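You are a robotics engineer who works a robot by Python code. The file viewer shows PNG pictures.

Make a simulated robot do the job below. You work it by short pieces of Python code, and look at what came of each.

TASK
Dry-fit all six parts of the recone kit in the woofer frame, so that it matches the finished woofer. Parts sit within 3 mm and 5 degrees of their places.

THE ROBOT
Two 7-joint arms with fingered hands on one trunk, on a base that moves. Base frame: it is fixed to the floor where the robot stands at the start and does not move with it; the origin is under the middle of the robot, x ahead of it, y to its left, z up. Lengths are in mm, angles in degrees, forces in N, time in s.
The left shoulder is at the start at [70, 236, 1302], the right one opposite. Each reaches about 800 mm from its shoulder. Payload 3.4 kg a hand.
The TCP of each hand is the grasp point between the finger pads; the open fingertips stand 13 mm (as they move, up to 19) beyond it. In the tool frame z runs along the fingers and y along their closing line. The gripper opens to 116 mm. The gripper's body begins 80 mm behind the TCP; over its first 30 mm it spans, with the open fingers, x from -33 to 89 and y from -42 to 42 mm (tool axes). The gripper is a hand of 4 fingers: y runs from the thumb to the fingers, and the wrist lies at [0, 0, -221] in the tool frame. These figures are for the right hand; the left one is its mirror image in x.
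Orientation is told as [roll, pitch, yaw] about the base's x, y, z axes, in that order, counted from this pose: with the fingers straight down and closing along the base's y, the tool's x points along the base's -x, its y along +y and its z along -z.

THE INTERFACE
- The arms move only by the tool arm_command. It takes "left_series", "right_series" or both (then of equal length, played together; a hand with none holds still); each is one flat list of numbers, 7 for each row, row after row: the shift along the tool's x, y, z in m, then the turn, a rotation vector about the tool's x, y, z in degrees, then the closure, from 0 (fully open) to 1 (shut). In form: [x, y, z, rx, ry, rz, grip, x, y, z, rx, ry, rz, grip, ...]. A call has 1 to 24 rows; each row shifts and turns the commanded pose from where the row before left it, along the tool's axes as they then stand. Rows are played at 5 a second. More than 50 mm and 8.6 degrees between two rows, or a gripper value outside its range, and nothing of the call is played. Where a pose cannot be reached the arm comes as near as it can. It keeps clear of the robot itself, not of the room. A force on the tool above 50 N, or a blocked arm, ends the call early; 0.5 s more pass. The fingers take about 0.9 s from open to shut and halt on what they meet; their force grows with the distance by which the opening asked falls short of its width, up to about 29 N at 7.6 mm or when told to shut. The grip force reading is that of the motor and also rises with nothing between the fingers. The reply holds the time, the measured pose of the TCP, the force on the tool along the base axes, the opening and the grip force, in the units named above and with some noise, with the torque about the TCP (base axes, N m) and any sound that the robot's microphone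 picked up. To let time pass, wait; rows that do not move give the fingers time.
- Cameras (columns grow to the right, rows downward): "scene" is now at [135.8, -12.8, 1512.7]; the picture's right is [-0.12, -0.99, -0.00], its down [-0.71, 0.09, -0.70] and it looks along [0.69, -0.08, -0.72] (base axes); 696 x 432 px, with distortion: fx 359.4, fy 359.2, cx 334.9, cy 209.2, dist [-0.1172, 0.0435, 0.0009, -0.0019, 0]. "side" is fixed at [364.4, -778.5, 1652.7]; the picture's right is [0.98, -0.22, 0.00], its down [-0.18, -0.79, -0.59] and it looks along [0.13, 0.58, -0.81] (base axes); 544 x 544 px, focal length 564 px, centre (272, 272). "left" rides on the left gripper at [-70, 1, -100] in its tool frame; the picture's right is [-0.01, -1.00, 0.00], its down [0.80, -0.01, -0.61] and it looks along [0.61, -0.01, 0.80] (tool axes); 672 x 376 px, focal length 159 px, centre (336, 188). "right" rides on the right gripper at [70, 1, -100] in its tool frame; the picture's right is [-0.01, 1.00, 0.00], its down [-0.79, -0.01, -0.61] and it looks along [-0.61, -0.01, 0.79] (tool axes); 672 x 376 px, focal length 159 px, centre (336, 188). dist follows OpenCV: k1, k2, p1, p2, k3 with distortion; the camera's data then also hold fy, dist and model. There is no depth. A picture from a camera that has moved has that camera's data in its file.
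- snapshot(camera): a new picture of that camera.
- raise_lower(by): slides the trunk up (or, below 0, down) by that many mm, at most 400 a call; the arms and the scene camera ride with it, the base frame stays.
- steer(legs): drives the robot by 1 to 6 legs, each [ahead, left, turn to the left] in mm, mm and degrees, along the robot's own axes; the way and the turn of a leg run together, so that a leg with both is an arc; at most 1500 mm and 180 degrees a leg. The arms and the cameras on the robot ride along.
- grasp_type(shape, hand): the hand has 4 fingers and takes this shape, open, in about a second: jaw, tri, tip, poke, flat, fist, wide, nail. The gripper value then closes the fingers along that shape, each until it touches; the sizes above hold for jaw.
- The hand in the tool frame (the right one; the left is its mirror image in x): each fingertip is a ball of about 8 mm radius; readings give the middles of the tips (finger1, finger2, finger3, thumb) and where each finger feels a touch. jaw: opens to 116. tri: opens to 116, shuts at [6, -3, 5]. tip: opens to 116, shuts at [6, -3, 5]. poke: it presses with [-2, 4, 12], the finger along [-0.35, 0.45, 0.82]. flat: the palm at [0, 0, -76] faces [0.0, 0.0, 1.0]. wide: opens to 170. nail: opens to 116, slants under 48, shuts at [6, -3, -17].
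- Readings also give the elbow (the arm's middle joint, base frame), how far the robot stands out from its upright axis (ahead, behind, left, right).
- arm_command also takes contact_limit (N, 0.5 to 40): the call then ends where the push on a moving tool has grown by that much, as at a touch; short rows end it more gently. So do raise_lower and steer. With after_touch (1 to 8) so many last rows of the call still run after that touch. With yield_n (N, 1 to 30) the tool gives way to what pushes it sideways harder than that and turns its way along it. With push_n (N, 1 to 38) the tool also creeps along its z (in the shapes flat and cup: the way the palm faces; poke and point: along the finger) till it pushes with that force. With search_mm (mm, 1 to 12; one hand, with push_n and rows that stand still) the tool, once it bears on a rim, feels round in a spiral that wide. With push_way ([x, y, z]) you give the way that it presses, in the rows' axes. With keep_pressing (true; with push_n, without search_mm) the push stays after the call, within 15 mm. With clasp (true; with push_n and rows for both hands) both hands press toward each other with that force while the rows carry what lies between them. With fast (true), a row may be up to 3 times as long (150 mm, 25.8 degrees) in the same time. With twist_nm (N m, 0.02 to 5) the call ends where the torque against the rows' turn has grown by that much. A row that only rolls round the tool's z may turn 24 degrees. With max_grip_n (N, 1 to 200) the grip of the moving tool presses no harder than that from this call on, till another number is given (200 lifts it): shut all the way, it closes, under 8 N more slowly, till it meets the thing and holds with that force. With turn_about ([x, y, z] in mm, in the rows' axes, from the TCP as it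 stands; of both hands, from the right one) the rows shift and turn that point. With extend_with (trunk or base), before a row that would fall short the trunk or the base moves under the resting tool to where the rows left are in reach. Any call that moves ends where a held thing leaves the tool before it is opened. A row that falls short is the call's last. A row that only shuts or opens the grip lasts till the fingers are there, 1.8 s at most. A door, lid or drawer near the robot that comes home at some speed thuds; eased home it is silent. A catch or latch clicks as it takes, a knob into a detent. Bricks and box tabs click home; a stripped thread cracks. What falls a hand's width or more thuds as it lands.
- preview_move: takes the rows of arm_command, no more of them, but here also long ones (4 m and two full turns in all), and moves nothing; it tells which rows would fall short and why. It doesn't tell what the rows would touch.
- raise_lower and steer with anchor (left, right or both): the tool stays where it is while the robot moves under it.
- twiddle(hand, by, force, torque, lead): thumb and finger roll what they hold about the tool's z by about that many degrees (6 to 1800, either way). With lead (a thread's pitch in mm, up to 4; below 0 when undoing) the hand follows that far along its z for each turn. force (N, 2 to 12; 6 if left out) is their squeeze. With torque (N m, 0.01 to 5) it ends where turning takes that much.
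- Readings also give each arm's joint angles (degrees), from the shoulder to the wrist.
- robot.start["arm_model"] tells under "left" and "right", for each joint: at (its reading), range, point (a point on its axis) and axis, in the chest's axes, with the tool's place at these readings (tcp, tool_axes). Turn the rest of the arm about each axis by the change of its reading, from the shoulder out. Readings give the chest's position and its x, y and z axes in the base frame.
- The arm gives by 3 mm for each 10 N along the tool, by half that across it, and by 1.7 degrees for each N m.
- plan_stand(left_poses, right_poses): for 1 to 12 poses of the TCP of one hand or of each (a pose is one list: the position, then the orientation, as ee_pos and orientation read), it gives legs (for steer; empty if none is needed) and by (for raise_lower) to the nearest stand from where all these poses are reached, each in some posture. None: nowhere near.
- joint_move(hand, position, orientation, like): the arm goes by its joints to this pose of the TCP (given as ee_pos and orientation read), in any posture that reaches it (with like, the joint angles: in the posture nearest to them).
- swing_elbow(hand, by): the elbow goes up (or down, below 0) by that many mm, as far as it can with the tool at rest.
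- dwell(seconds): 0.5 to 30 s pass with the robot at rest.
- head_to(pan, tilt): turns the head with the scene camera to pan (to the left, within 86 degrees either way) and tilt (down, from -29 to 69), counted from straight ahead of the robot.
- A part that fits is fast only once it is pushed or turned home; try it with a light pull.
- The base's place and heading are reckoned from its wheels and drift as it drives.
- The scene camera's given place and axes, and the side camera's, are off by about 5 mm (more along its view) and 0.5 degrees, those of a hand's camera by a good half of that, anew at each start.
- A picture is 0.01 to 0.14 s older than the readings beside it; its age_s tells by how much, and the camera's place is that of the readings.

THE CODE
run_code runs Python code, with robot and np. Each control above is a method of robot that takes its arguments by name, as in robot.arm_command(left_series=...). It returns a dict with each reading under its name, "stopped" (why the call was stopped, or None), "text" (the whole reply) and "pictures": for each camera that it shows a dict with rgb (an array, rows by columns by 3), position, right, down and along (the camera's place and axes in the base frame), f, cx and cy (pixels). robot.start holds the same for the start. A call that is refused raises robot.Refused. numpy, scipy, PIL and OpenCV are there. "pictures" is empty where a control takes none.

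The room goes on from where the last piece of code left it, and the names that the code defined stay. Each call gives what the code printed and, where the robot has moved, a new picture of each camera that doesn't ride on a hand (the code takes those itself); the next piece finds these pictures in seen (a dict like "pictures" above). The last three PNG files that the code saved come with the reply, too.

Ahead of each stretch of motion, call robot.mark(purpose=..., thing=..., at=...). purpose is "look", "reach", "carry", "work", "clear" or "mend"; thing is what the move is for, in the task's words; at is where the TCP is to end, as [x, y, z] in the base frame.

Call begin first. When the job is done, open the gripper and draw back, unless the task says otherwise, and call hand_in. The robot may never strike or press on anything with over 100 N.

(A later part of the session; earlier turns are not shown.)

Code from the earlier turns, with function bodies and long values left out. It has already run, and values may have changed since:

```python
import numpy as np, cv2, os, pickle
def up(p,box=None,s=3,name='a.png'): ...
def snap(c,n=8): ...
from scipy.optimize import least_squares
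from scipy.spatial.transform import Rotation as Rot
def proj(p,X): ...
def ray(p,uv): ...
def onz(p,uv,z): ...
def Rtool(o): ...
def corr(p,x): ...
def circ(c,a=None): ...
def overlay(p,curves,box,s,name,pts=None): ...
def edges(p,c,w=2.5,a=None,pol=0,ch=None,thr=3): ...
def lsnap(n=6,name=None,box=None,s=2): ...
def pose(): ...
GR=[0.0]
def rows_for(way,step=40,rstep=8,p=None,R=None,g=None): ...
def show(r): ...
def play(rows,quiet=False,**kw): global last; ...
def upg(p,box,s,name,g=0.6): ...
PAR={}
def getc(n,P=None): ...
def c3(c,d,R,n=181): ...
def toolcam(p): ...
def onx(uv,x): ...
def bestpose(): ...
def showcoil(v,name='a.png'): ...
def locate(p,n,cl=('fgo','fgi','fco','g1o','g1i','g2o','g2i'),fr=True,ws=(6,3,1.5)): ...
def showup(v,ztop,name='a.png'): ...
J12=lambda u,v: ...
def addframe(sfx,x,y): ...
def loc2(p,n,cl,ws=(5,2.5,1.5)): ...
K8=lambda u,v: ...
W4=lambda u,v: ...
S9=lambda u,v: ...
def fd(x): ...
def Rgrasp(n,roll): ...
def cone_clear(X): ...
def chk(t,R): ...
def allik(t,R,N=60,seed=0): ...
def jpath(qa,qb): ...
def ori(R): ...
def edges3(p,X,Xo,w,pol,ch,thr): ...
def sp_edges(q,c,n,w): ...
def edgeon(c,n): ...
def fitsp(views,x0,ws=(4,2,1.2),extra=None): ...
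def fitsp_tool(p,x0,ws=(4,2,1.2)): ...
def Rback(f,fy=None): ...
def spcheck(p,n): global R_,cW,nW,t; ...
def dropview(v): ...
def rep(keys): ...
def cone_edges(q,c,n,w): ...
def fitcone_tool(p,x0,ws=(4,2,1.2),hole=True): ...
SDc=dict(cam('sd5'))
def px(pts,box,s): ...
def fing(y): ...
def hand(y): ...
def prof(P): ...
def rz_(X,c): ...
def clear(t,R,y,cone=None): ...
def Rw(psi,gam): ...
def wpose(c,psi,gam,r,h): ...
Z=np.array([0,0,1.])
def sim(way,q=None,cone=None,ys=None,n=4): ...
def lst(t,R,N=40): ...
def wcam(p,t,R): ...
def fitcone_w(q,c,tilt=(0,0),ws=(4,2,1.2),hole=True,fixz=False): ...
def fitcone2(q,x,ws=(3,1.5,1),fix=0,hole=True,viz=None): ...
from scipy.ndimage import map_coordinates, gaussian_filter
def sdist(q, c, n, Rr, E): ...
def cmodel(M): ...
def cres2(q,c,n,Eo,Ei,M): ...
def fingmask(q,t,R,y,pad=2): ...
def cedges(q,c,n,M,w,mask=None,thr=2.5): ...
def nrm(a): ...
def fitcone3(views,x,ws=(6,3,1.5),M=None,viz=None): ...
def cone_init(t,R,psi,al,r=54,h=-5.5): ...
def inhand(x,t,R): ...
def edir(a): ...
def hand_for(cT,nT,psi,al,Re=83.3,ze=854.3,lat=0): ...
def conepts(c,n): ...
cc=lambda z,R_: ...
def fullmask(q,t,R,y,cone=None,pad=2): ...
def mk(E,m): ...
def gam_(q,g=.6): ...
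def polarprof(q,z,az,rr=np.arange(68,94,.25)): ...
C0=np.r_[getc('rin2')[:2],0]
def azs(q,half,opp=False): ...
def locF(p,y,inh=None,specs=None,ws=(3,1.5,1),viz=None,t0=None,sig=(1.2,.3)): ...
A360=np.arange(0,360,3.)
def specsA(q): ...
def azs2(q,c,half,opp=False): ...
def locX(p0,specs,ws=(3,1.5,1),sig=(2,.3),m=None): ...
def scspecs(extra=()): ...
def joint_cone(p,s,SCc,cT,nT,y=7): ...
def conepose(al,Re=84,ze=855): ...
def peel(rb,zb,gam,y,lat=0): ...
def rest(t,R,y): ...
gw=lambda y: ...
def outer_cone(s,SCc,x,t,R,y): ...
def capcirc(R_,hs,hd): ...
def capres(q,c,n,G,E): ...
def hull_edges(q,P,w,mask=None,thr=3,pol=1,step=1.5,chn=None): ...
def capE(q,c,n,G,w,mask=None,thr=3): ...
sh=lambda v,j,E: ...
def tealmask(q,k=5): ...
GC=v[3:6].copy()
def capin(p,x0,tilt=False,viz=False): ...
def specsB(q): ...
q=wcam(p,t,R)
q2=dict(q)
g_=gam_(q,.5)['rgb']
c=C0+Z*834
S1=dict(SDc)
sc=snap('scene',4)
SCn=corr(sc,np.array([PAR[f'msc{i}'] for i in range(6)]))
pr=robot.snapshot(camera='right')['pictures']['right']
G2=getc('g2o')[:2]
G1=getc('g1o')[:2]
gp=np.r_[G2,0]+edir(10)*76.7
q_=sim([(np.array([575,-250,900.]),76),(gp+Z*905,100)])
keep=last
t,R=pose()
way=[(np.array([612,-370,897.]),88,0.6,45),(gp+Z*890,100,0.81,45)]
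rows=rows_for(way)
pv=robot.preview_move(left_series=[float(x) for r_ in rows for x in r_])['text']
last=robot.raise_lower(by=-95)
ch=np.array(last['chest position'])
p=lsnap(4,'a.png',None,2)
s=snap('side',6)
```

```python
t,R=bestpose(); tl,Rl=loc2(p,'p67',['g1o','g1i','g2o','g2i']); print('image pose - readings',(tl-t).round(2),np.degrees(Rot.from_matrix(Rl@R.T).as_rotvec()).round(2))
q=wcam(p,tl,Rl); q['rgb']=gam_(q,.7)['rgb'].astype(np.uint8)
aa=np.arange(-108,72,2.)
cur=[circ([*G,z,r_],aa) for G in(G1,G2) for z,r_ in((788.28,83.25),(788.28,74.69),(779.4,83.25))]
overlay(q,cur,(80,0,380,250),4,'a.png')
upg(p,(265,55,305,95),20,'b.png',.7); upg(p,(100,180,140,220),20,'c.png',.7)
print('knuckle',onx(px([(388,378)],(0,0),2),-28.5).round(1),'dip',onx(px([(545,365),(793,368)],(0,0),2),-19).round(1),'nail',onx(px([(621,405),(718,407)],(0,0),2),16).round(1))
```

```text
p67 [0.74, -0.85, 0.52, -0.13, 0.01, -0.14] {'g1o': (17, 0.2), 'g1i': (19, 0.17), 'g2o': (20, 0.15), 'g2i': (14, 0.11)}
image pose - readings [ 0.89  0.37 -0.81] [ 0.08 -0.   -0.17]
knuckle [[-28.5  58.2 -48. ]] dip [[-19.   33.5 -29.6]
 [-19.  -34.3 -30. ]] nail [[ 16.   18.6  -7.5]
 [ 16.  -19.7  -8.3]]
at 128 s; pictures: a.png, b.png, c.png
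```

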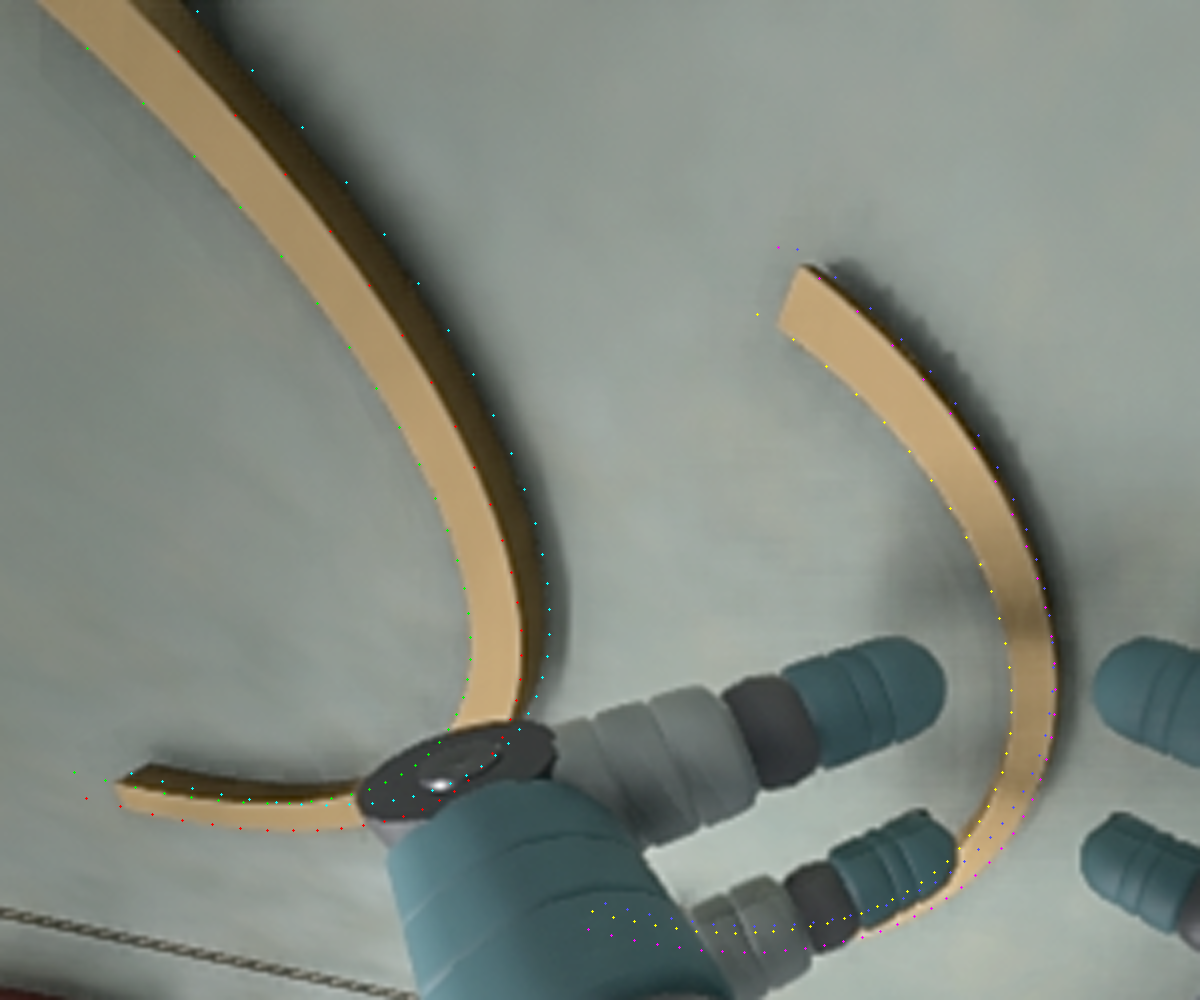

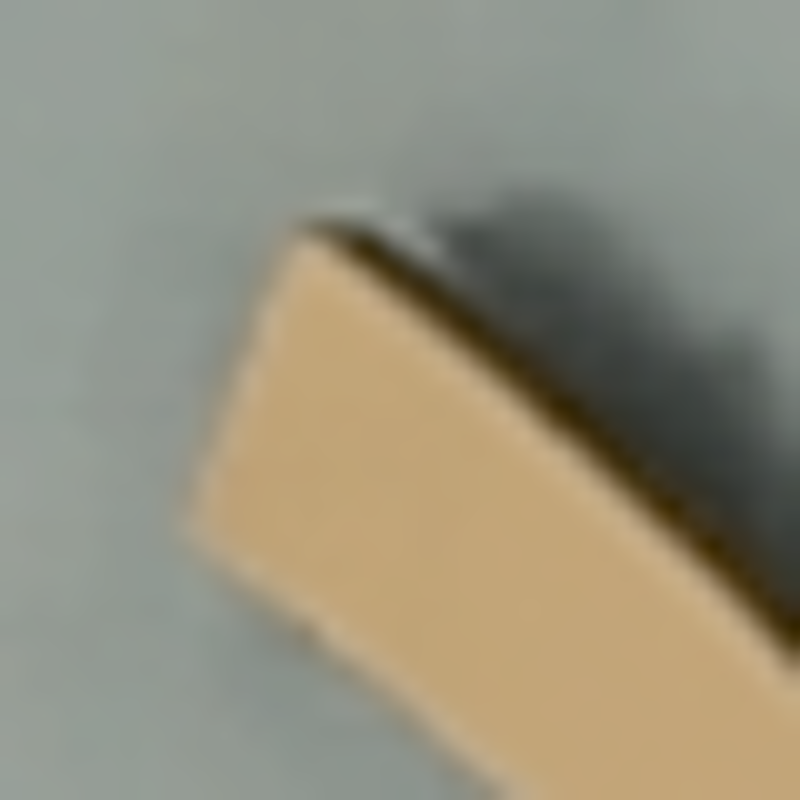

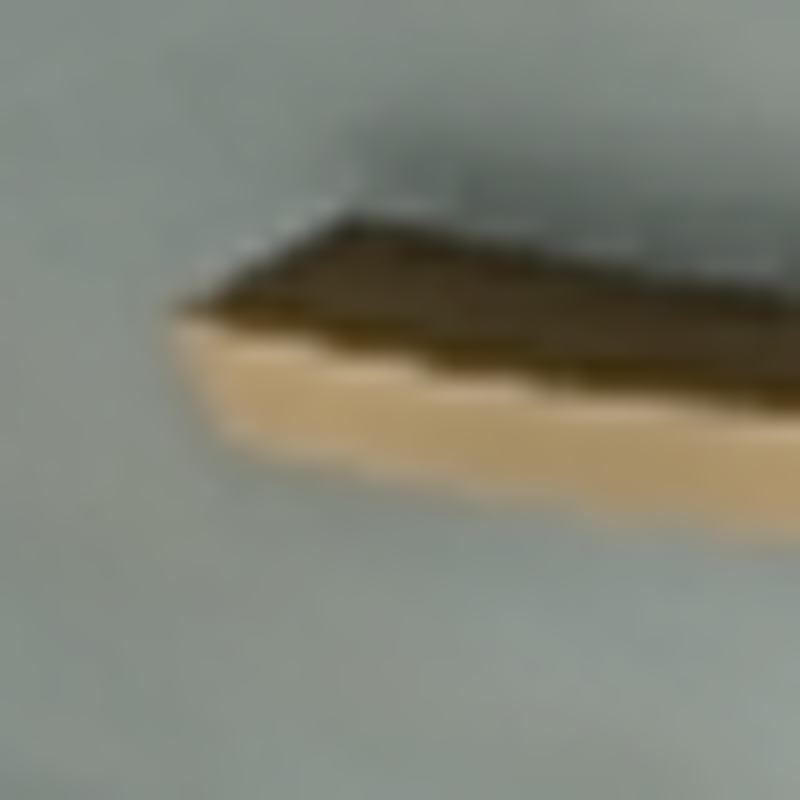

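```python
A=onz(q,px([(170,315)],(100,180),20),788.28)[0]; Bd=ray(q,px([(355,210)],(100,180),20))[0]; k=((A-q['position'])[:2]@Bd[:2])/(Bd[:2]@Bd[:2]); print('gasket bottom z',(q['position']+k*Bd)[2].round(2),'end az',np.degrees(np.arctan2(*(A[:2]-G1)[::-1])).round(1))
Ee=onz(q,px([(295,228),(185,530)],(265,55),20),788.28); print('g2 +V end',np.degrees(np.arctan2(Ee[:,1]-G2[1],Ee[:,0]-G2[0])).round(1),np.linalg.norm(Ee[:,:2]-G2,axis=1).round(1))
gp=np.r_[G2,0]+edir(10)*76.7
robot.mark(purpose='reach',thing='gasket half',at=[float(x) for x in gp+Z*771.5])
play(rows_for([(gp+Z*783,100,None,15),(gp+Z*775.5,100,None,8)],p=tl,R=Rl),quiet=True)
play([[0,0,0,0,0,0,0.81]]*4,push_n=3)
p=lsnap(4); upg(p,(255,110,420,240),8,'a.png',.6)
tl,Rl=loc2(p,'p68',['g1o','g1i','g2o','g2i']); print(tl,tl-gp,np.round(ori(Rl),2))
```

```text
gasket bottom z 780.83 end az -103.0
g2 +V end [66.  65.9] [82.9 74.9]
stopped None
time 130.0
left_ee_pos [678.0, -481.5, 771.0]
left_orientation [0.0, 0.0, 100.2]
left_wrist_force [0.4, -0.8, 2.4]
left_wrist_torque [0.02, 0.04, -0.01]
left_width 22.0
left_grasp_force 0.0
left_fingertips [[-19.1, 19.6, -18.9], [19.8, 19.6, -17.2], [18.8, -19.1, -17.6], [-19.2, -19.3, -17.5]]
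left_joint angles [50.4, -1.5, -75.4, 47.4, 50.6, -73.8, -102.8]
elbow uv [ 585.  -77. 1093.] chest [214.3, -331.2, 1262.8]
>> left_mean force: [-0.01, 0.16, 0.44]
>> left_touch: [-, [18.6, 17.3, -7.7], -, [-17.0, -16.7, -8.3]]
>> left joints allow a turn about the tool's z of: [70.0, -270.0]
LP 68 [ 665.4 -413.9  872.8] [0. 0. 0.]
p68 [1.29, -1.71, 0.0, -0.12, -0.07, 0.07] {'g1o': (17, 0.2), 'g1i': (22, 0.16), 'g2o': (23, 0.11), 'g2i': (23, 0.1)}
[ 679.12656707 -481.04685324  771.68601922] [ -0.31970395   0.08695625 771.68601922] [ 0.06 -0.1  99.95]
at 130 s; pictures: scene, side, a.png
```

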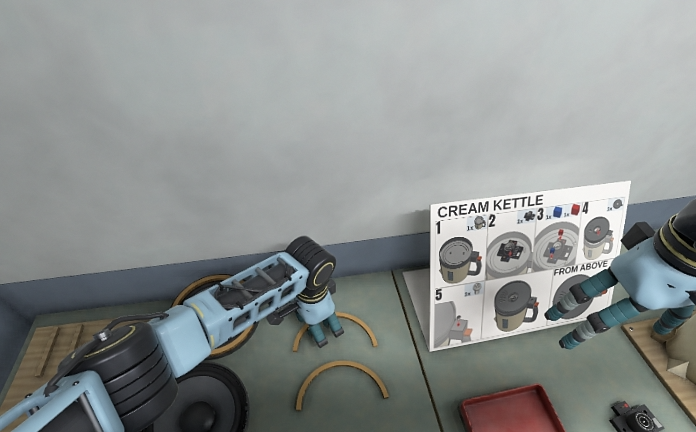

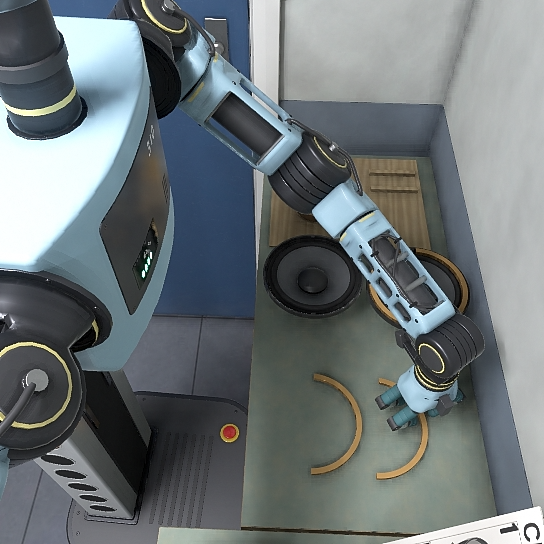

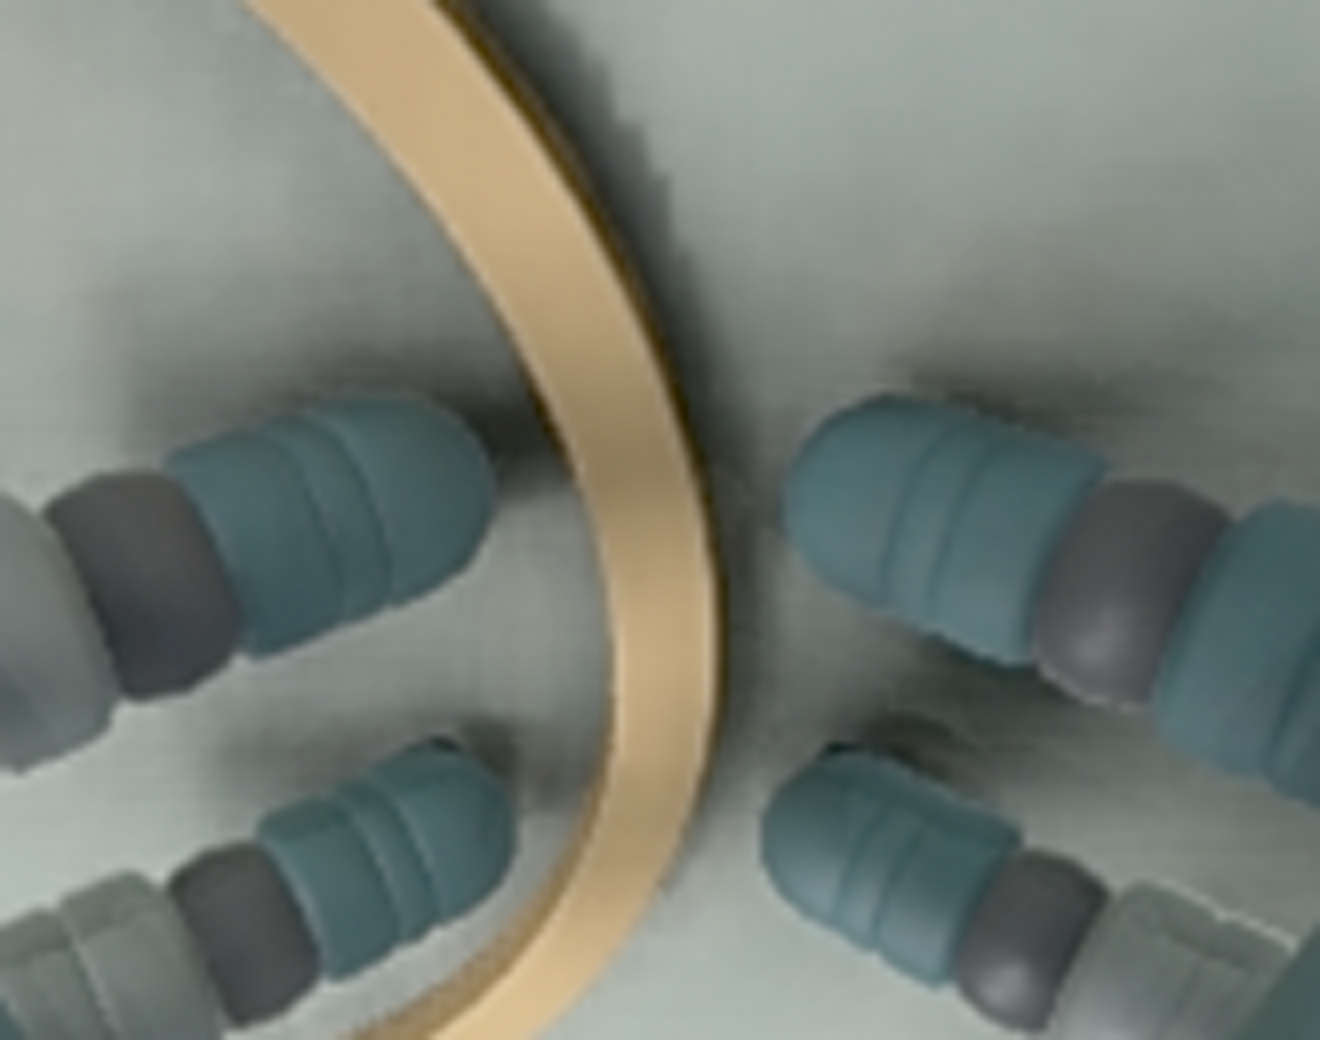

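```python
play([[0,0,0,0,0,0,1.0]]*3,push_n=3,max_grip_n=5)
p=lsnap(2); upg(p,(255,110,420,240),8,'a.png',.6)
```

```text
stopped None
time 131.2
left_ee_pos [677.7, -479.3, 771.4]
left_orientation [0.0, -0.1, 100.2]
left_wrist_force [-0.6, 1.0, 1.5]
left_wrist_torque [0.03, 0.01, 0.02]
left_width 6.4
left_grasp_force 4.6
left_fingertips [[-18.6, 11.2, -17.4], [19.1, 9.2, -18.2], [18.7, -10.7, -17.8], [-18.7, -9.0, -18.3]]
left_joint angles [50.4, -1.6, -75.4, 47.2, 50.6, -73.7, -102.9]
elbow uv [ 583.  -74. 1096.] chest [214.5, -331.4, 1262.7]
>> left_mean force: [0.1, 0.26, 2.55]
>> left_touch: [[-19.5, 4.8, -14.9], [20.8, 3.8, -17.2], [16.7, -4.4, -17.2], [-16.7, -4.6, -16.6]]
>> left joints allow a turn about the tool's z of: [70.0, -270.0]
LP 69 [ 666.2 -412.1  870.4] [0. 0. 0.]
at 131 s; pictures: scene, side, a.png
```

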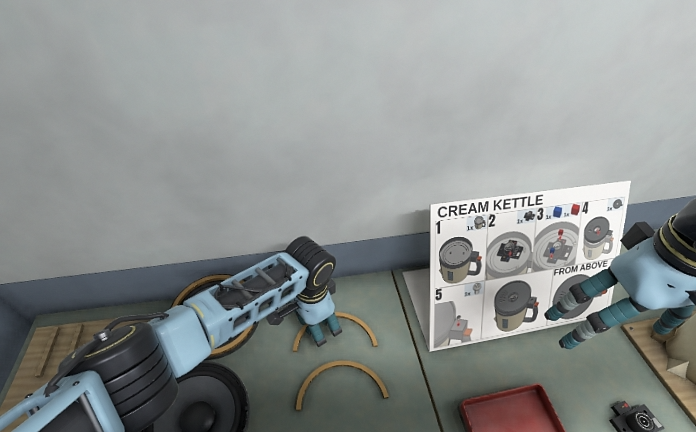

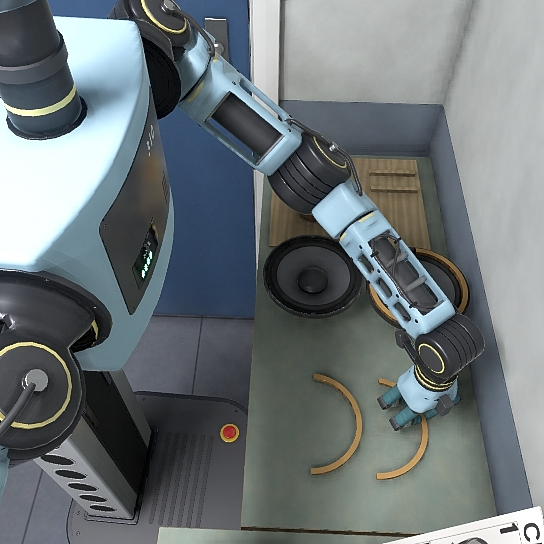

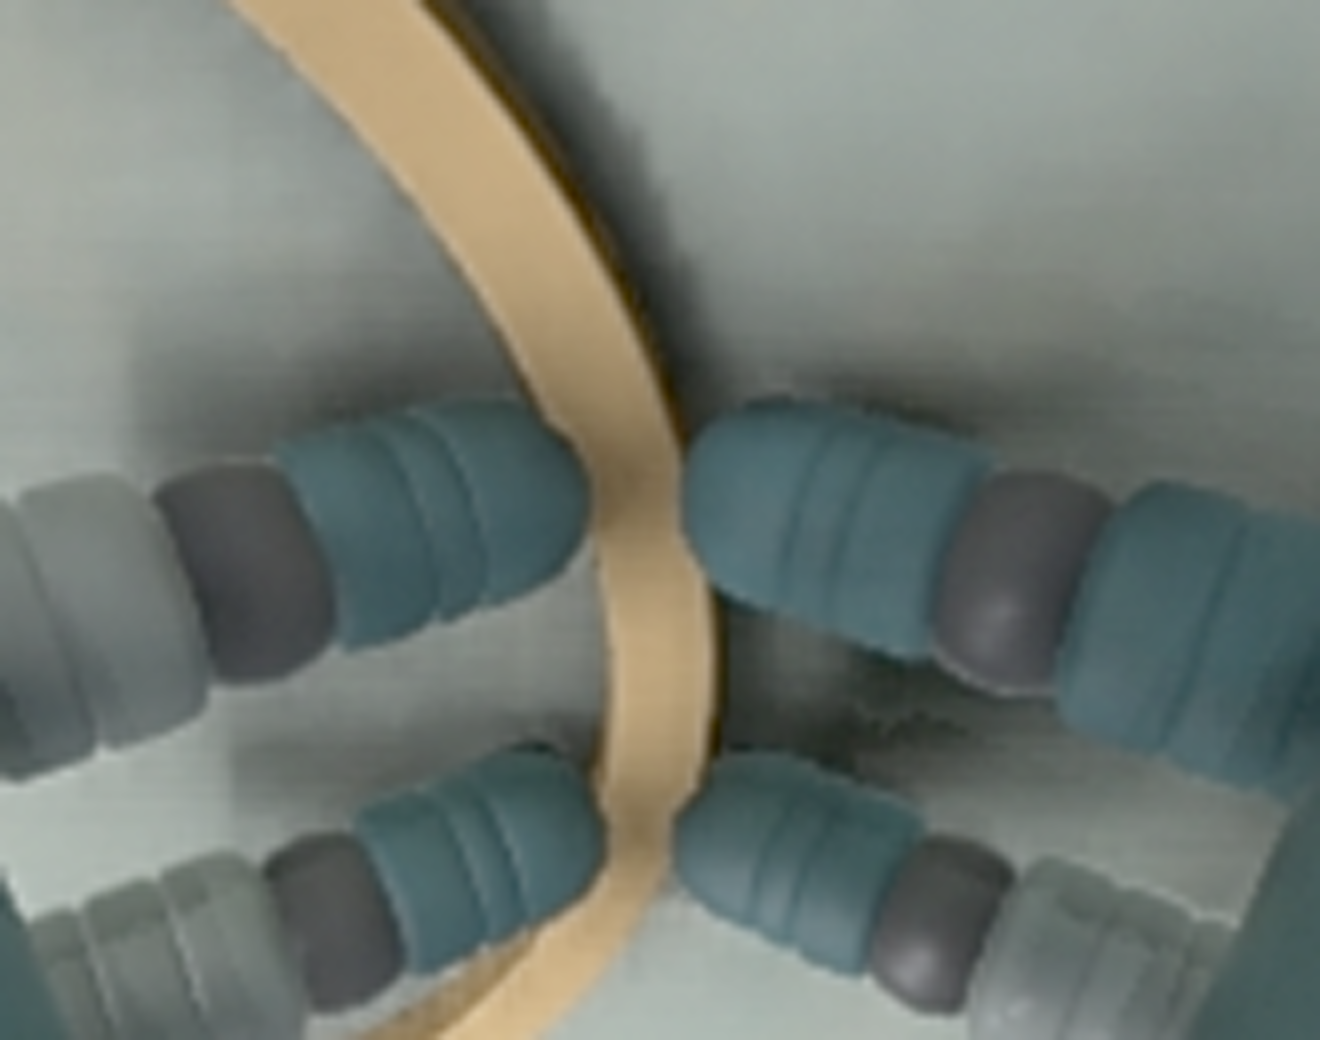

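```python
p69=p
robot.mark(purpose='carry',thing='gasket half',at=[642,-214,852])
play([[0,0,-0.004,0,0,0,1.0],[0,0,-0.007,0,0,0,1.0]])
p1=lsnap(1); upg(p1,(215,40,420,260),5,'a.png',.6)
```

```text
stopped None
time 132.1
left_ee_pos [679.2, -480.7, 780.3]
left_orientation [0.0, -0.1, 100.2]
left_wrist_force [0.5, -0.3, -0.2]
left_wrist_torque [-0.02, -0.02, -0.01]
left_width 6.4
left_grasp_force 5.3
left_fingertips [[-18.6, 11.2, -17.4], [19.1, 9.2, -18.2], [18.7, -10.7, -17.8], [-18.7, -9.0, -18.3]]
left_joint angles [50.7, -0.1, -75.2, 50.7, 50.6, -75.5, -101.5]
elbow uv [ 587.  -69. 1096.] chest [214.7, -331.3, 1262.7]
>> left_touch: [[-20.1, 4.5, -16.1], [21.4, 3.9, -17.0], [17.6, -5.5, -16.8], [-17.6, -3.5, -16.9]]
>> left joints allow a turn about the tool's z of: [70.0, -270.0]
LP 70 [ 666.2 -410.7  880.4] [0. 0. 0.]
at 132 s; pictures: scene, side, a.png
```

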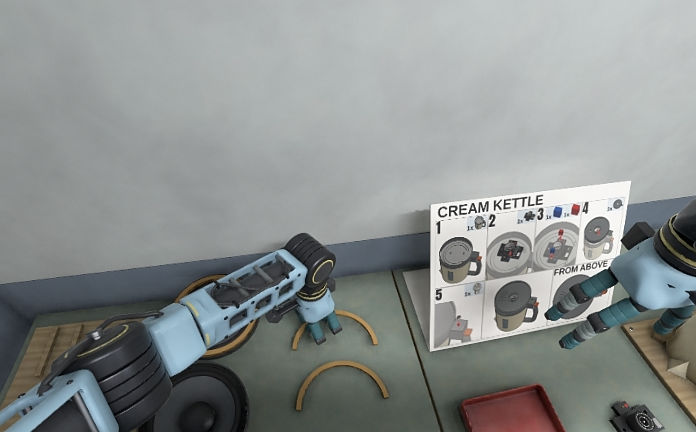

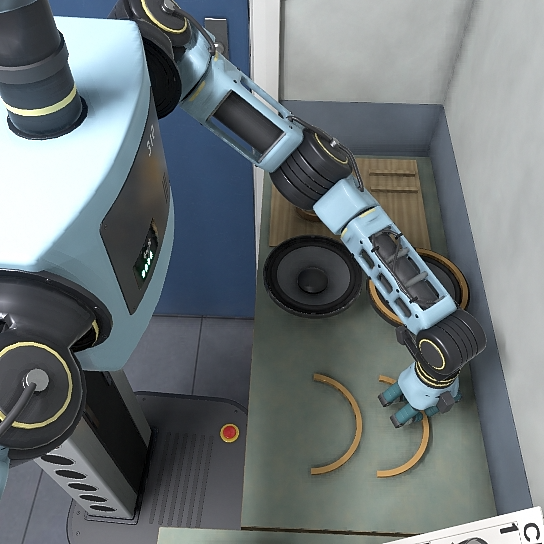

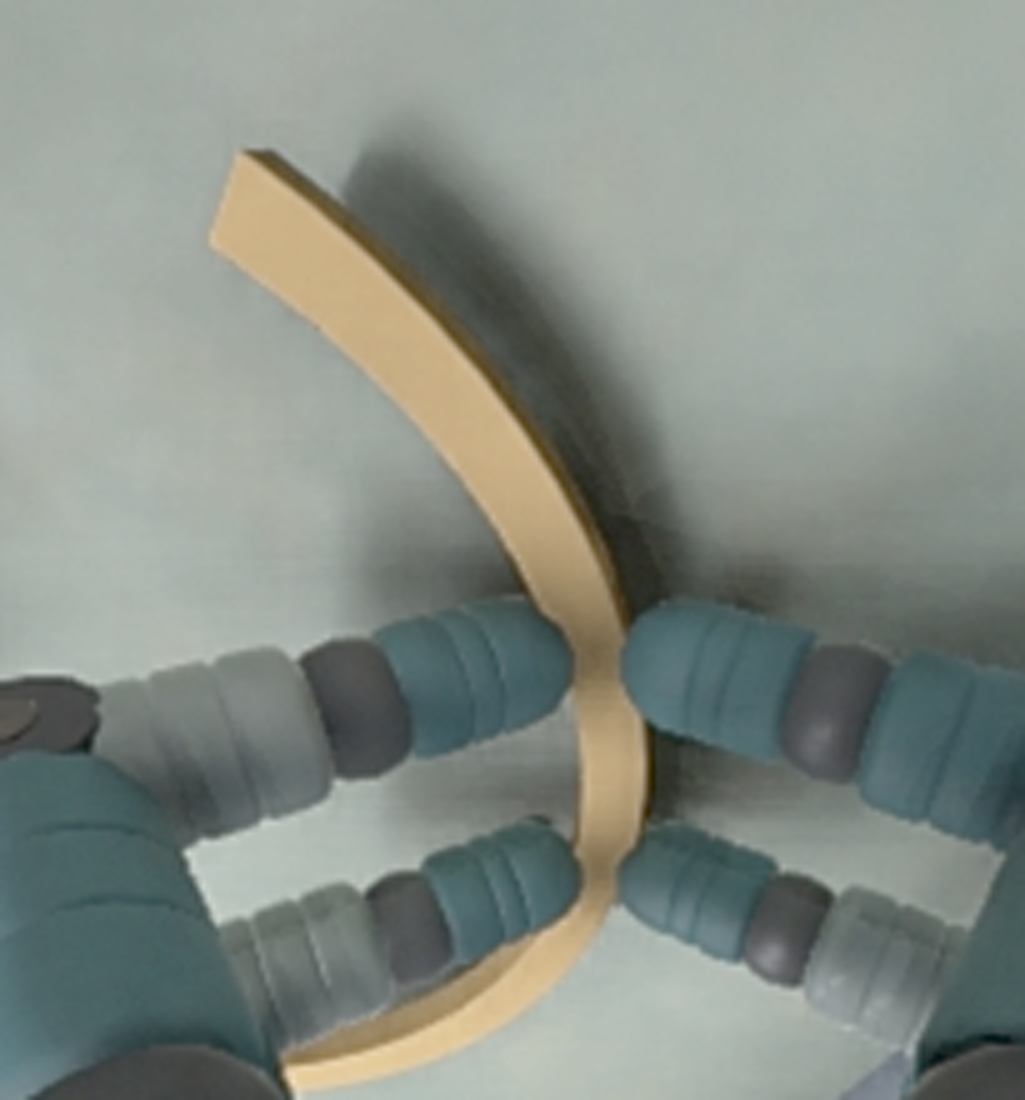

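```python
GRO,GRI,GH=83.25,74.69,8.3
def gpts(c,Rg,r_,a,h=0):
    a=np.radians(a); return c+np.c_[np.cos(a)*r_,np.sin(a)*r_,np.full(len(a),h)]@Rg.T
def gmask(q):
    im=q['rgb'].astype(float); return (im[...,0]-im[...,2]>.3*im[...,0])&(im[...,0]>60)
def gedges(q,c,Rg,a,w,excl=None):
    im=q['rgb'].astype(float); g=im@np.array([1,0,-.55]); out=[]
    for r_,sg in((GRO,1),(GRI,-1)):
        Q=proj(q,gpts(c,Rg,r_,a)); T_=proj(q,gpts(c,Rg,r_,a+.5))-Q; T_/=np.linalg.norm(T_,axis=1)[:,None]; N=np.c_[T_[:,1],-T_[:,0]]
        dN=proj(q,gpts(c,Rg,r_+sg,a))-Q; N*=np.sign(np.sum(N*dN,1))[:,None]; wd=np.abs(np.sum(N*dN,1))*8.5
        u=np.arange(-w-.5,w+.51,.1); E=[]
        for qi,ni,ti,wi in zip(Q,N,T_,wd):
            if not(3<qi[0]<g.shape[1]-4 and 3<qi[1]<g.shape[0]-4) or (excl is not None and excl[int(qi[1]),int(qi[0])]): continue
            v=np.mean([map_coordinates(g,[qi[1]+u*ni[1]+k*ti[1],qi[0]+u*ni[0]+k*ti[0]],order=1) for k in(-.7,0,.7)],0)
            d=-(gaussian_filter(v,5,order=1)*10)[5:-5]; j=d.argmax()
            if 0<j<len(d)-1 and d[j]>7: E.append(qi+u[5+j]*ni)
        out.append(np.array(E).reshape(-1,2))
    return out
def gend(q,c,Rg,a0,sg,w=4):
    # angle of the top face's end near a0 (sg=+1: material lies below a0)
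    g=q['rgb'].astype(float)@np.array([1,0,-.55]); aa=a0+np.arange(-w,w,.05); res=[]
    for r_ in(77,79,81):
        uv=proj(q,gpts(c,Rg,r_,aa)); 
        if not((uv>2).all() and (uv[:,0]<g.shape[1]-3).all() and (uv[:,1]<g.shape[0]-3).all()): return None
        v=map_coordinates(g,[uv[:,1],uv[:,0]],order=1); d=-sg*gaussian_filter(v,6,order=1); res.append(aa[10+d[10:-10].argmax()])
    return float(np.median(res))
def fingertips_mask(q,tips,t=np.zeros(3),R=np.eye(3),pad=2):
    m=tealmask(q,5).astype(np.uint8); m[272:]=1; return m>0
def gfit_tool(p,c,Rg,arc,ws=(3,1.5,1),viz=None,end=None):
    # Rg: gasket axes in the tool frame (z = its top normal); arc: angles in its own frame
    qt=toolcam(p); m=fingertips_mask(qt,None); x=np.zeros(5); P=lambda x:(c+x[:3],Rot.from_rotvec(np.radians([x[3],x[4],0])).as_matrix()@Rg)
    for w in ws:
        Eo,Ei=gedges(qt,*P(x),np.arange(arc[0]+2,arc[1]-1.5,2.),w,m)
        def f(x):
            c_,R_=P(x); return np.r_[sdist(qt,c_,R_[:,2],GRO,Eo),sdist(qt,c_,R_[:,2],GRI,Ei)]/.2
        so=least_squares(f,x,loss='cauchy'); x=so.x
    c_,R_=P(x); sg=np.sqrt(np.diag(np.linalg.inv(so.jac.T@so.jac)))
    ends=[gend(qt,c_,R_,a0,s_) for a0,s_ in((arc[0],-1),(arc[1],1))]
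    aa=np.arange(arc[0],arc[1],.2); X=gpts(c_,R_,79,aa); g=[X[np.argmin(np.abs(X[:,0]-xx)+10*(np.abs(X[:,1])>15))] for xx in(-19,19)]
    print('gasket c',c_.round(2),'tilt',np.degrees(np.arcsin(R_[:2,2])).round(2),'sig',sg.round(2),'top at pinches',np.round(g,2)[:,1:].tolist(),'ends',ends,len(Eo),len(Ei),(np.median(np.abs(so.fun))*.2).round(2))
    if viz:
        q2=dict(qt); q2['rgb']=gam_(qt,.7)['rgb'].astype(np.uint8); overlay(q2,[gpts(c_,R_,r_,np.linspace(*arc,121)) for r_ in(GRO,GRI)],viz[0],viz[1],'a.png',pts=np.r_[Eo,Ei])
    return c_,R_,ends
ARC2=(-106.9,66.0)
cg,Rg=Rl.T@(np.r_[G2,788.28]-tl),Rl.T.copy()
c69,R69,_=gfit_tool(p69,cg,Rg,ARC2)
c70,R70,_=gfit_tool(p1,c69,R69,ARC2,ws=(6,3,1.5,1))
p=lsnap(2); c71,R71,_=gfit_tool(p,c70,R70,ARC2,viz=((215,40,420,280),4))
```

```text
gasket c [  1.12  76.68 -16.3 ] tilt [-0.39  0.05] sig [0.17 0.04 0.37 0.19 0.16] top at pinches [[0.29, -16.23], [-0.28, -16.5]] ends [-104.60000000000002, 66.49999999999999] 61 47 0.09
gasket c [  1.31  76.69 -15.71] tilt [-0.78  0.61] sig [0.18 0.04 0.38 0.19 0.16] top at pinches [[0.37, -16.25], [-0.32, -16.77]] ends [-104.90000000000003, 66.64999999999998] 61 46 0.1
LP 71 [ 666.2 -410.7  880.4] [0. 0. 0.]
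gasket c [  1.37  76.68 -15.66] tilt [-0.8   0.57] sig [0.19 0.04 0.4  0.2  0.17] top at pinches [[0.36, -16.14], [-0.33, -16.67]] ends [-104.20000000000003, 66.69999999999999] 60 46 0.1
at 132 s; pictures: a.png
```

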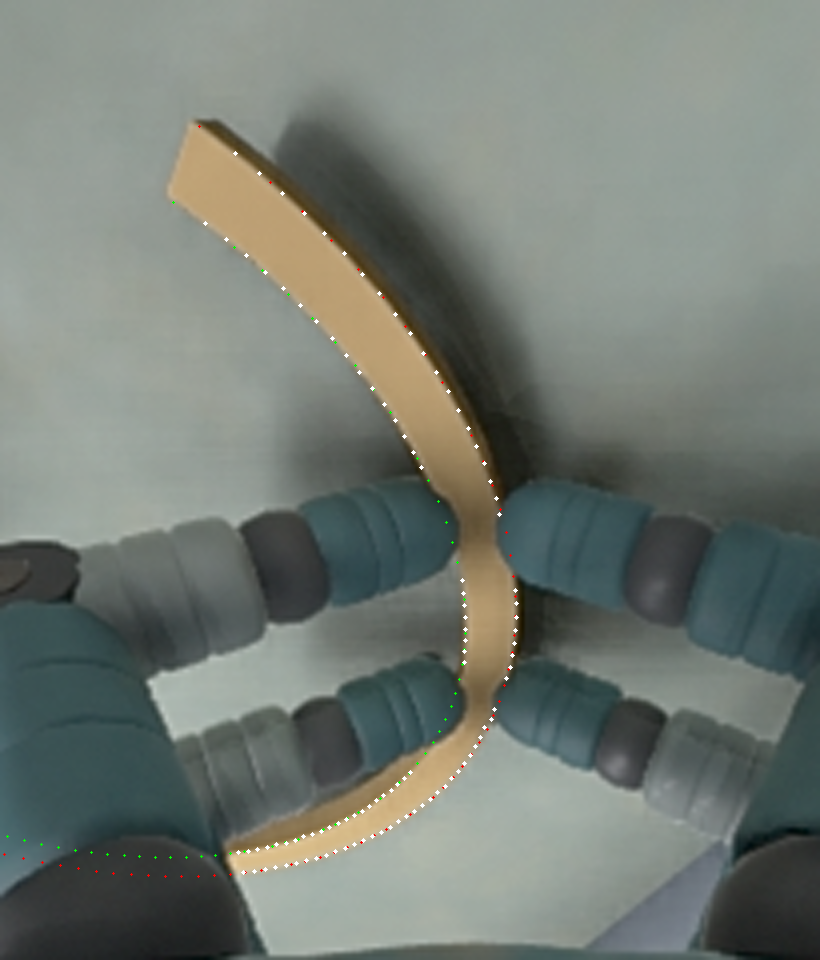

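```python
play([[0,0,-0.008,0,0,0,1.0],[0,0,-0.012,0,0,0,1.0]],quiet=True); print(last['time'],last['stopped'],last['left_grasp_force'],last['left_fingertips'])
p=lsnap(2); c72,R72,_=gfit_tool(p,c71,R71,ARC2)
```

```text
133.2 None 5.1 [[-18.6, 11.2, -17.4], [19.1, 9.2, -18.2], [18.7, -10.7, -17.8], [-18.7, -9.0, -18.3]]
LP 72 [ 666.5 -410.9  901. ] [0. 0. 0.]
gasket c [  1.5   76.75 -15.08] tilt [-1.    0.83] sig [0.2  0.04 0.39 0.2  0.16] top at pinches [[0.43, -15.83], [-0.26, -16.5]] ends [-103.65000000000003, 66.84999999999998] 60 47 0.09
at 133 s; pictures: scene, side
```

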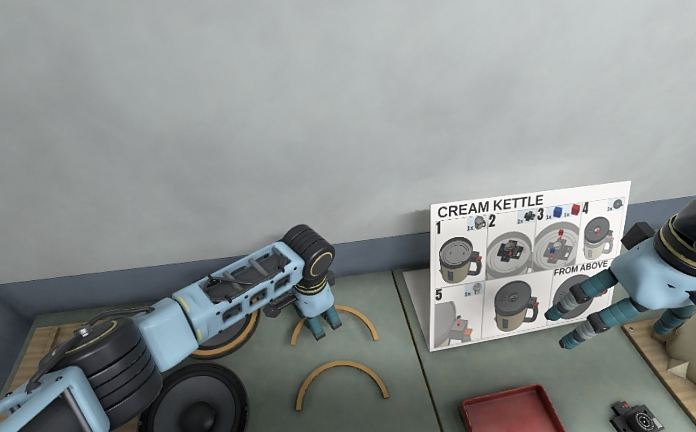

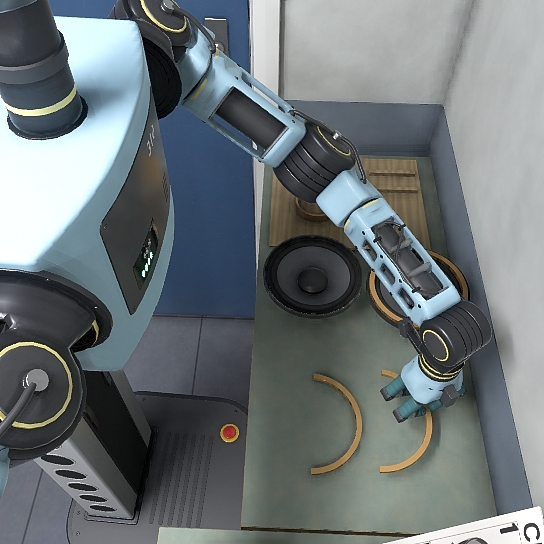

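```python
def gtarget(cg,Rg,amid,slot,ztcp,out=0.4):
    m=Rg@edir(amid); yaw=slot-np.degrees(np.arctan2(m[1],-m[0])); Rv=Rtool([0,0,yaw])
    t_=C0+edir(slot)*out-Rv@cg; t_[2]=ztcp; return t_,yaw
tg,yaw=gtarget(c72,R72,66.75-86.6,-15.6,857); print(tg,yaw,np.degrees(np.arctan2(*(Rtool([0,0,yaw])@R72@edir(-19.85))[1::-1])))
t,R=bestpose(); t=t+[.7,.3,0]
way=[(t+[-1,10,42],100,None,44),(t+[-5,40,74],100.5,None,45),(tg+[5,-32,23],yaw,None,48),(tg+[0,0,11],yaw,None,36),(tg,yaw,None,12)]
rows=rows_for(way,p=t,R=R); pv=robot.preview_move(left_series=[float(x) for r_ in rows for x in r_])['text']; print(len(rows),pv)
assert pv.startswith('every row')
robot.mark(purpose='carry',thing='gasket half',at=[float(tg[0]),float(tg[1]),852.5])
play(rows,max_grip_n=3.5)
p=lsnap(2,'a.png',None,2)
```

```text
[ 641.9818742  -214.03556382  857.        ] 104.2033734214 -15.6
9 every row is in reach
left fingertips at the last pose, as now bent (base frame): [[625.0, -199.0, 874.0], [635.0, -236.0, 875.0], [656.0, -230.0, 875.0], [645.0, -194.0, 874.0]]
stopped None
time 135.7
left_ee_pos [640.4, -213.9, 858.0]
left_orientation [0.1, 0.5, 104.1]
left_wrist_force [0.9, 1.0, -0.7]
left_wrist_torque [-0.03, -0.01, 0.07]
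left_width 6.3
left_grasp_force 3.9
left_fingertips [[-18.6, 11.2, -17.4], [19.1, 9.2, -18.2], [18.7, -10.7, -17.8], [-18.7, -11.0, -17.8]]
left_joint angles [36.1, 60.8, -64.7, 116.9, 57.7, -80.1, -95.0]
elbow uv [ 487.  190. 1148.] chest [215.9, -328.8, 1263.9]
>> left_touch: [[-19.9, 5.3, -15.8], [21.2, 4.1, -16.2], [18.1, -5.1, -17.3], [-17.5, -3.9, -16.8]]
>> left joints allow a turn about the tool's z of: [80.0, -330.0]
LP 73 [ 623.3 -147.4  957.4] [0. 0. 0.]
at 136 s; pictures: scene, side, a.png
```

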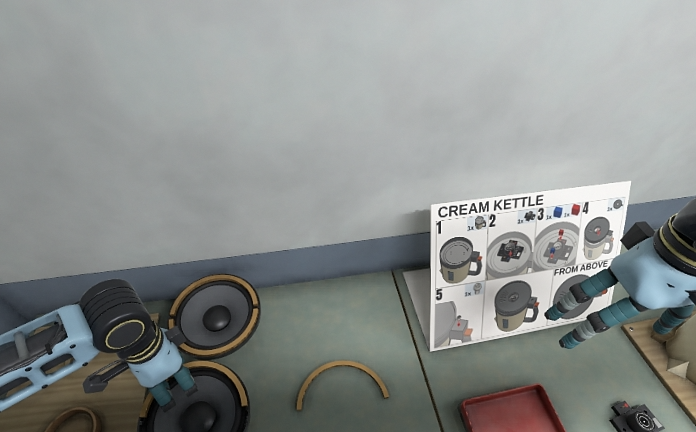

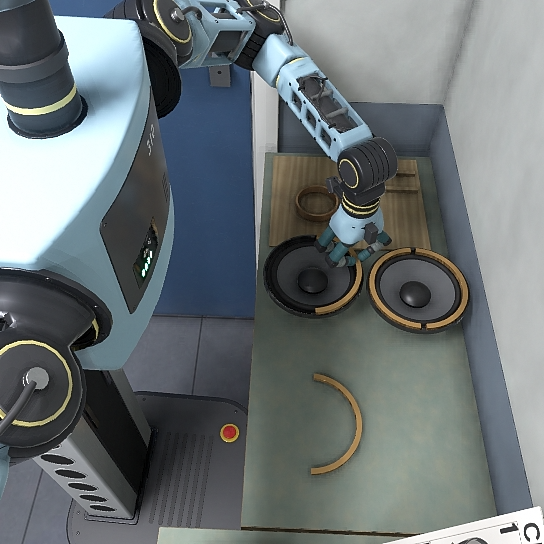

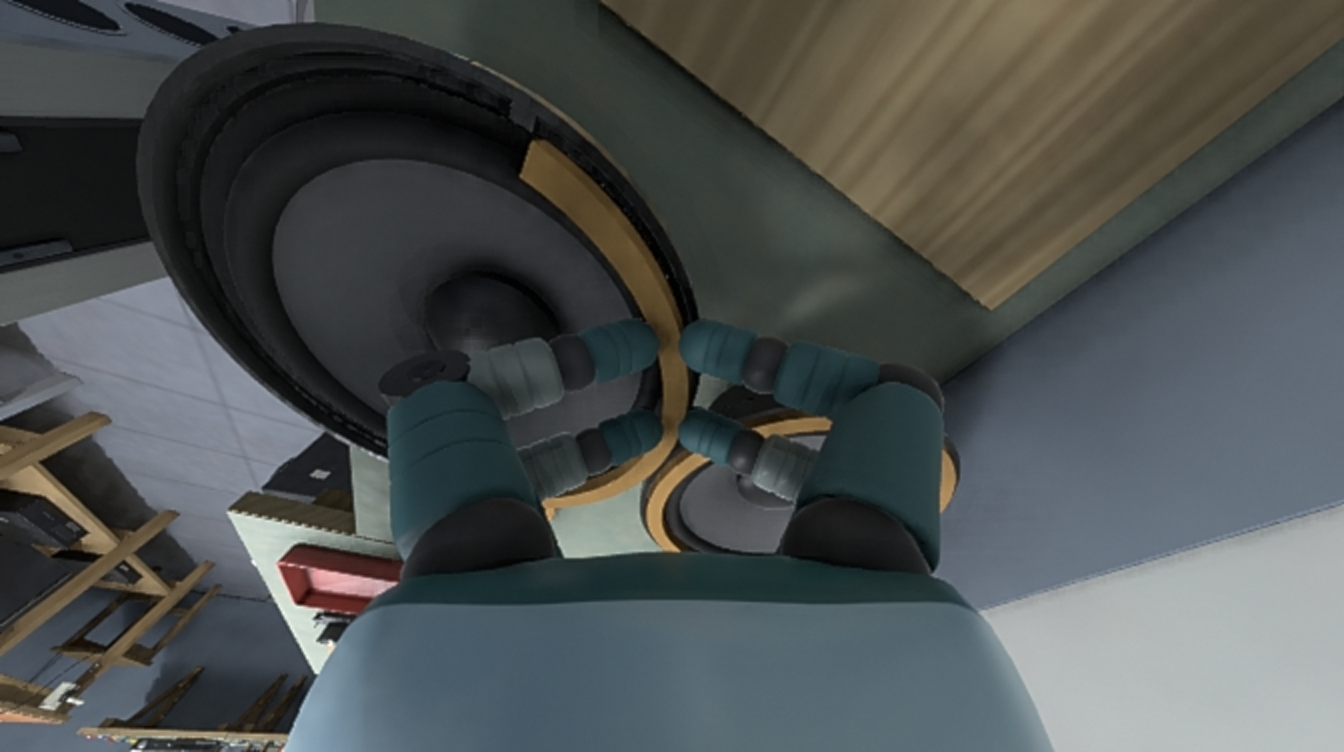

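```python
c73,R73,en=gfit_tool(p,c72,R72,ARC2,ws=(5,3,1.5,1))
def gasket_mask(q,c,Rg,arc):
    m=np.zeros(q['rgb'].shape[:2],np.uint8)
    for h in(0,-4,-8.3):
        for r_ in(74.7,77,79,81,83.3):
            uv=proj(q,gpts(c,Rg,r_,np.arange(arc[0],arc[1],.3),h)); uv=uv[(np.abs(uv)<3000).all(1)]; cv2.polylines(m,[uv.round().astype(np.int32)],False,1,7)
    return m>0
def locG(p,specs,extra=None,ws=(3,1.5,1),viz=None,sig=(1,.2)):
    t0,R0=bestpose(); x=np.zeros(6); P=lambda x:(t0+x[:3],Rot.from_rotvec(np.radians(x[3:])).as_matrix()@R0)
    m=tealmask(p,9); m[190:,180:490]=True; m[165:215,180:490]=True
    if extra is not None: m|=extra
    for w in ws:
        q=wcam(p,*P(x)); qg=gam_(q); Es=[]
        for c,a,pol,chn,thr,wt in specs(q):
            e_=edges(qg,c,w,a,pol,chn,thr); e_=mk(e_,m) if len(e_) else np.zeros((0,2))
            if len(e_)>2: Es.append((np.array(c,float),e_,wt))
        def f(x):
            q=wcam(p,*P(x)); return np.concatenate([sdist(q,c[:3],Z,c[3],e_)*wt/(.25*max(1,np.sqrt(len(e_)/10))) for c,e_,wt in Es]+[x[:3]/sig[0],x[3:]/sig[1]])
        so=least_squares(f,x,loss='soft_l1'); x=so.x
    t,R=P(x); q=wcam(p,t,R); sg=np.sqrt(np.diag(np.linalg.inv(so.jac.T@so.jac)))
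    print('loc',x.round(2),sg.round(2),[(round(c[3]),len(e_),round(float(np.median(sdist(q,c[:3],Z,c[3],e_))),2),round(float(np.median(np.abs(sdist(q,c[:3],Z,c[3],e_)))),2)) for c,e_,_ in Es])
    if viz:
        q2=dict(q); q2['rgb']=gam_(q,.55)['rgb'].astype(np.uint8); overlay(q2,[circ(c,np.arange(0,360,2.)) for c,e_,_ in Es],viz[0],viz[1],'a.png',pts=np.concatenate([e_ for c,e_,_ in Es]))
    return t,R
def specsC(q):
    return [([*C0[:2],859.5,87.8],azs(q,150,True),1,None,2.5,1),([*C0[:2],855.0,63.8],A360,-1,None,2,1)]
qt=toolcam(p); t,R=locG(p,specsC,gasket_mask(qt,c73,R73,ARC2),viz=((50,0,400,270),4))
def greport(t,R,cg,Rg,a1,a2):
    c,Rw_=t+R@cg,R@Rg; out=[]
    for a in np.linspace(a1,a2,7):
        X=gpts(c,Rw_,79,np.array([a]),-8.3)[0]-C0; out.append((round(float(np.degrees(np.arctan2(X[1],X[0]))),1),round(float(np.hypot(X[0],X[1])-79),2),round(float(X[2]),1)))
    print('centre',(c-C0).round(2),'az,dr,zbottom',out); return c,Rw_
c,Rw_=greport(t,R,c73,R73,en[1]-173.2,en[1]); greport(*bestpose(),c73,R73,en[1]-173.2,en[1])
s=snap('side',6); S1=dict(SDc); S1['rgb']=gam_(s,.7)['rgb'].astype(np.uint8)
overlay(S1,[gpts(c,Rw_,r_,np.linspace(en[1]-173.2,en[1],181)) for r_ in(GRO,GRI)],(295,225,385,325),10,'b.png');
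```

```text
gasket c [ 1.31 76.13 -9.54] tilt [-0.77  5.52] sig [0.35 0.04 0.57 0.2  0.22] top at pinches [[0.14, -16.62], [-0.5, -17.19]] ends [-104.50000000000003, 66.59999999999998] 46 47 0.08
loc [-1.31 -0.65  1.04 -0.69 -0.71  0.02] [0.24 0.25 0.53 0.13 0.19 0.2 ] [(88, 38, 0.2, 0.49), (64, 58, -0.22, 0.31)]
centre [ -1.81  -0.87 867.96] az,dr,zbottom [(-102.9, 1.11, 858.5), (-74.5, 0.61, 862.8), (-45.9, -0.24, 866.3), (-16.8, -1.06, 868.2), (12.6, -1.54, 868.0), (42.0, -1.54, 865.7), (71.2, -1.23, 861.9)]
centre [ -0.39  -0.32 867.59] az,dr,zbottom [(-102.1, 0.17, 857.4), (-73.5, 0.38, 861.3), (-44.9, 0.33, 864.6), (-16.1, 0.14, 866.6), (12.7, -0.03, 866.8), (41.6, -0.12, 865.2), (70.4, -0.19, 862.1)]
at 136 s; pictures: a.png, b.png
```

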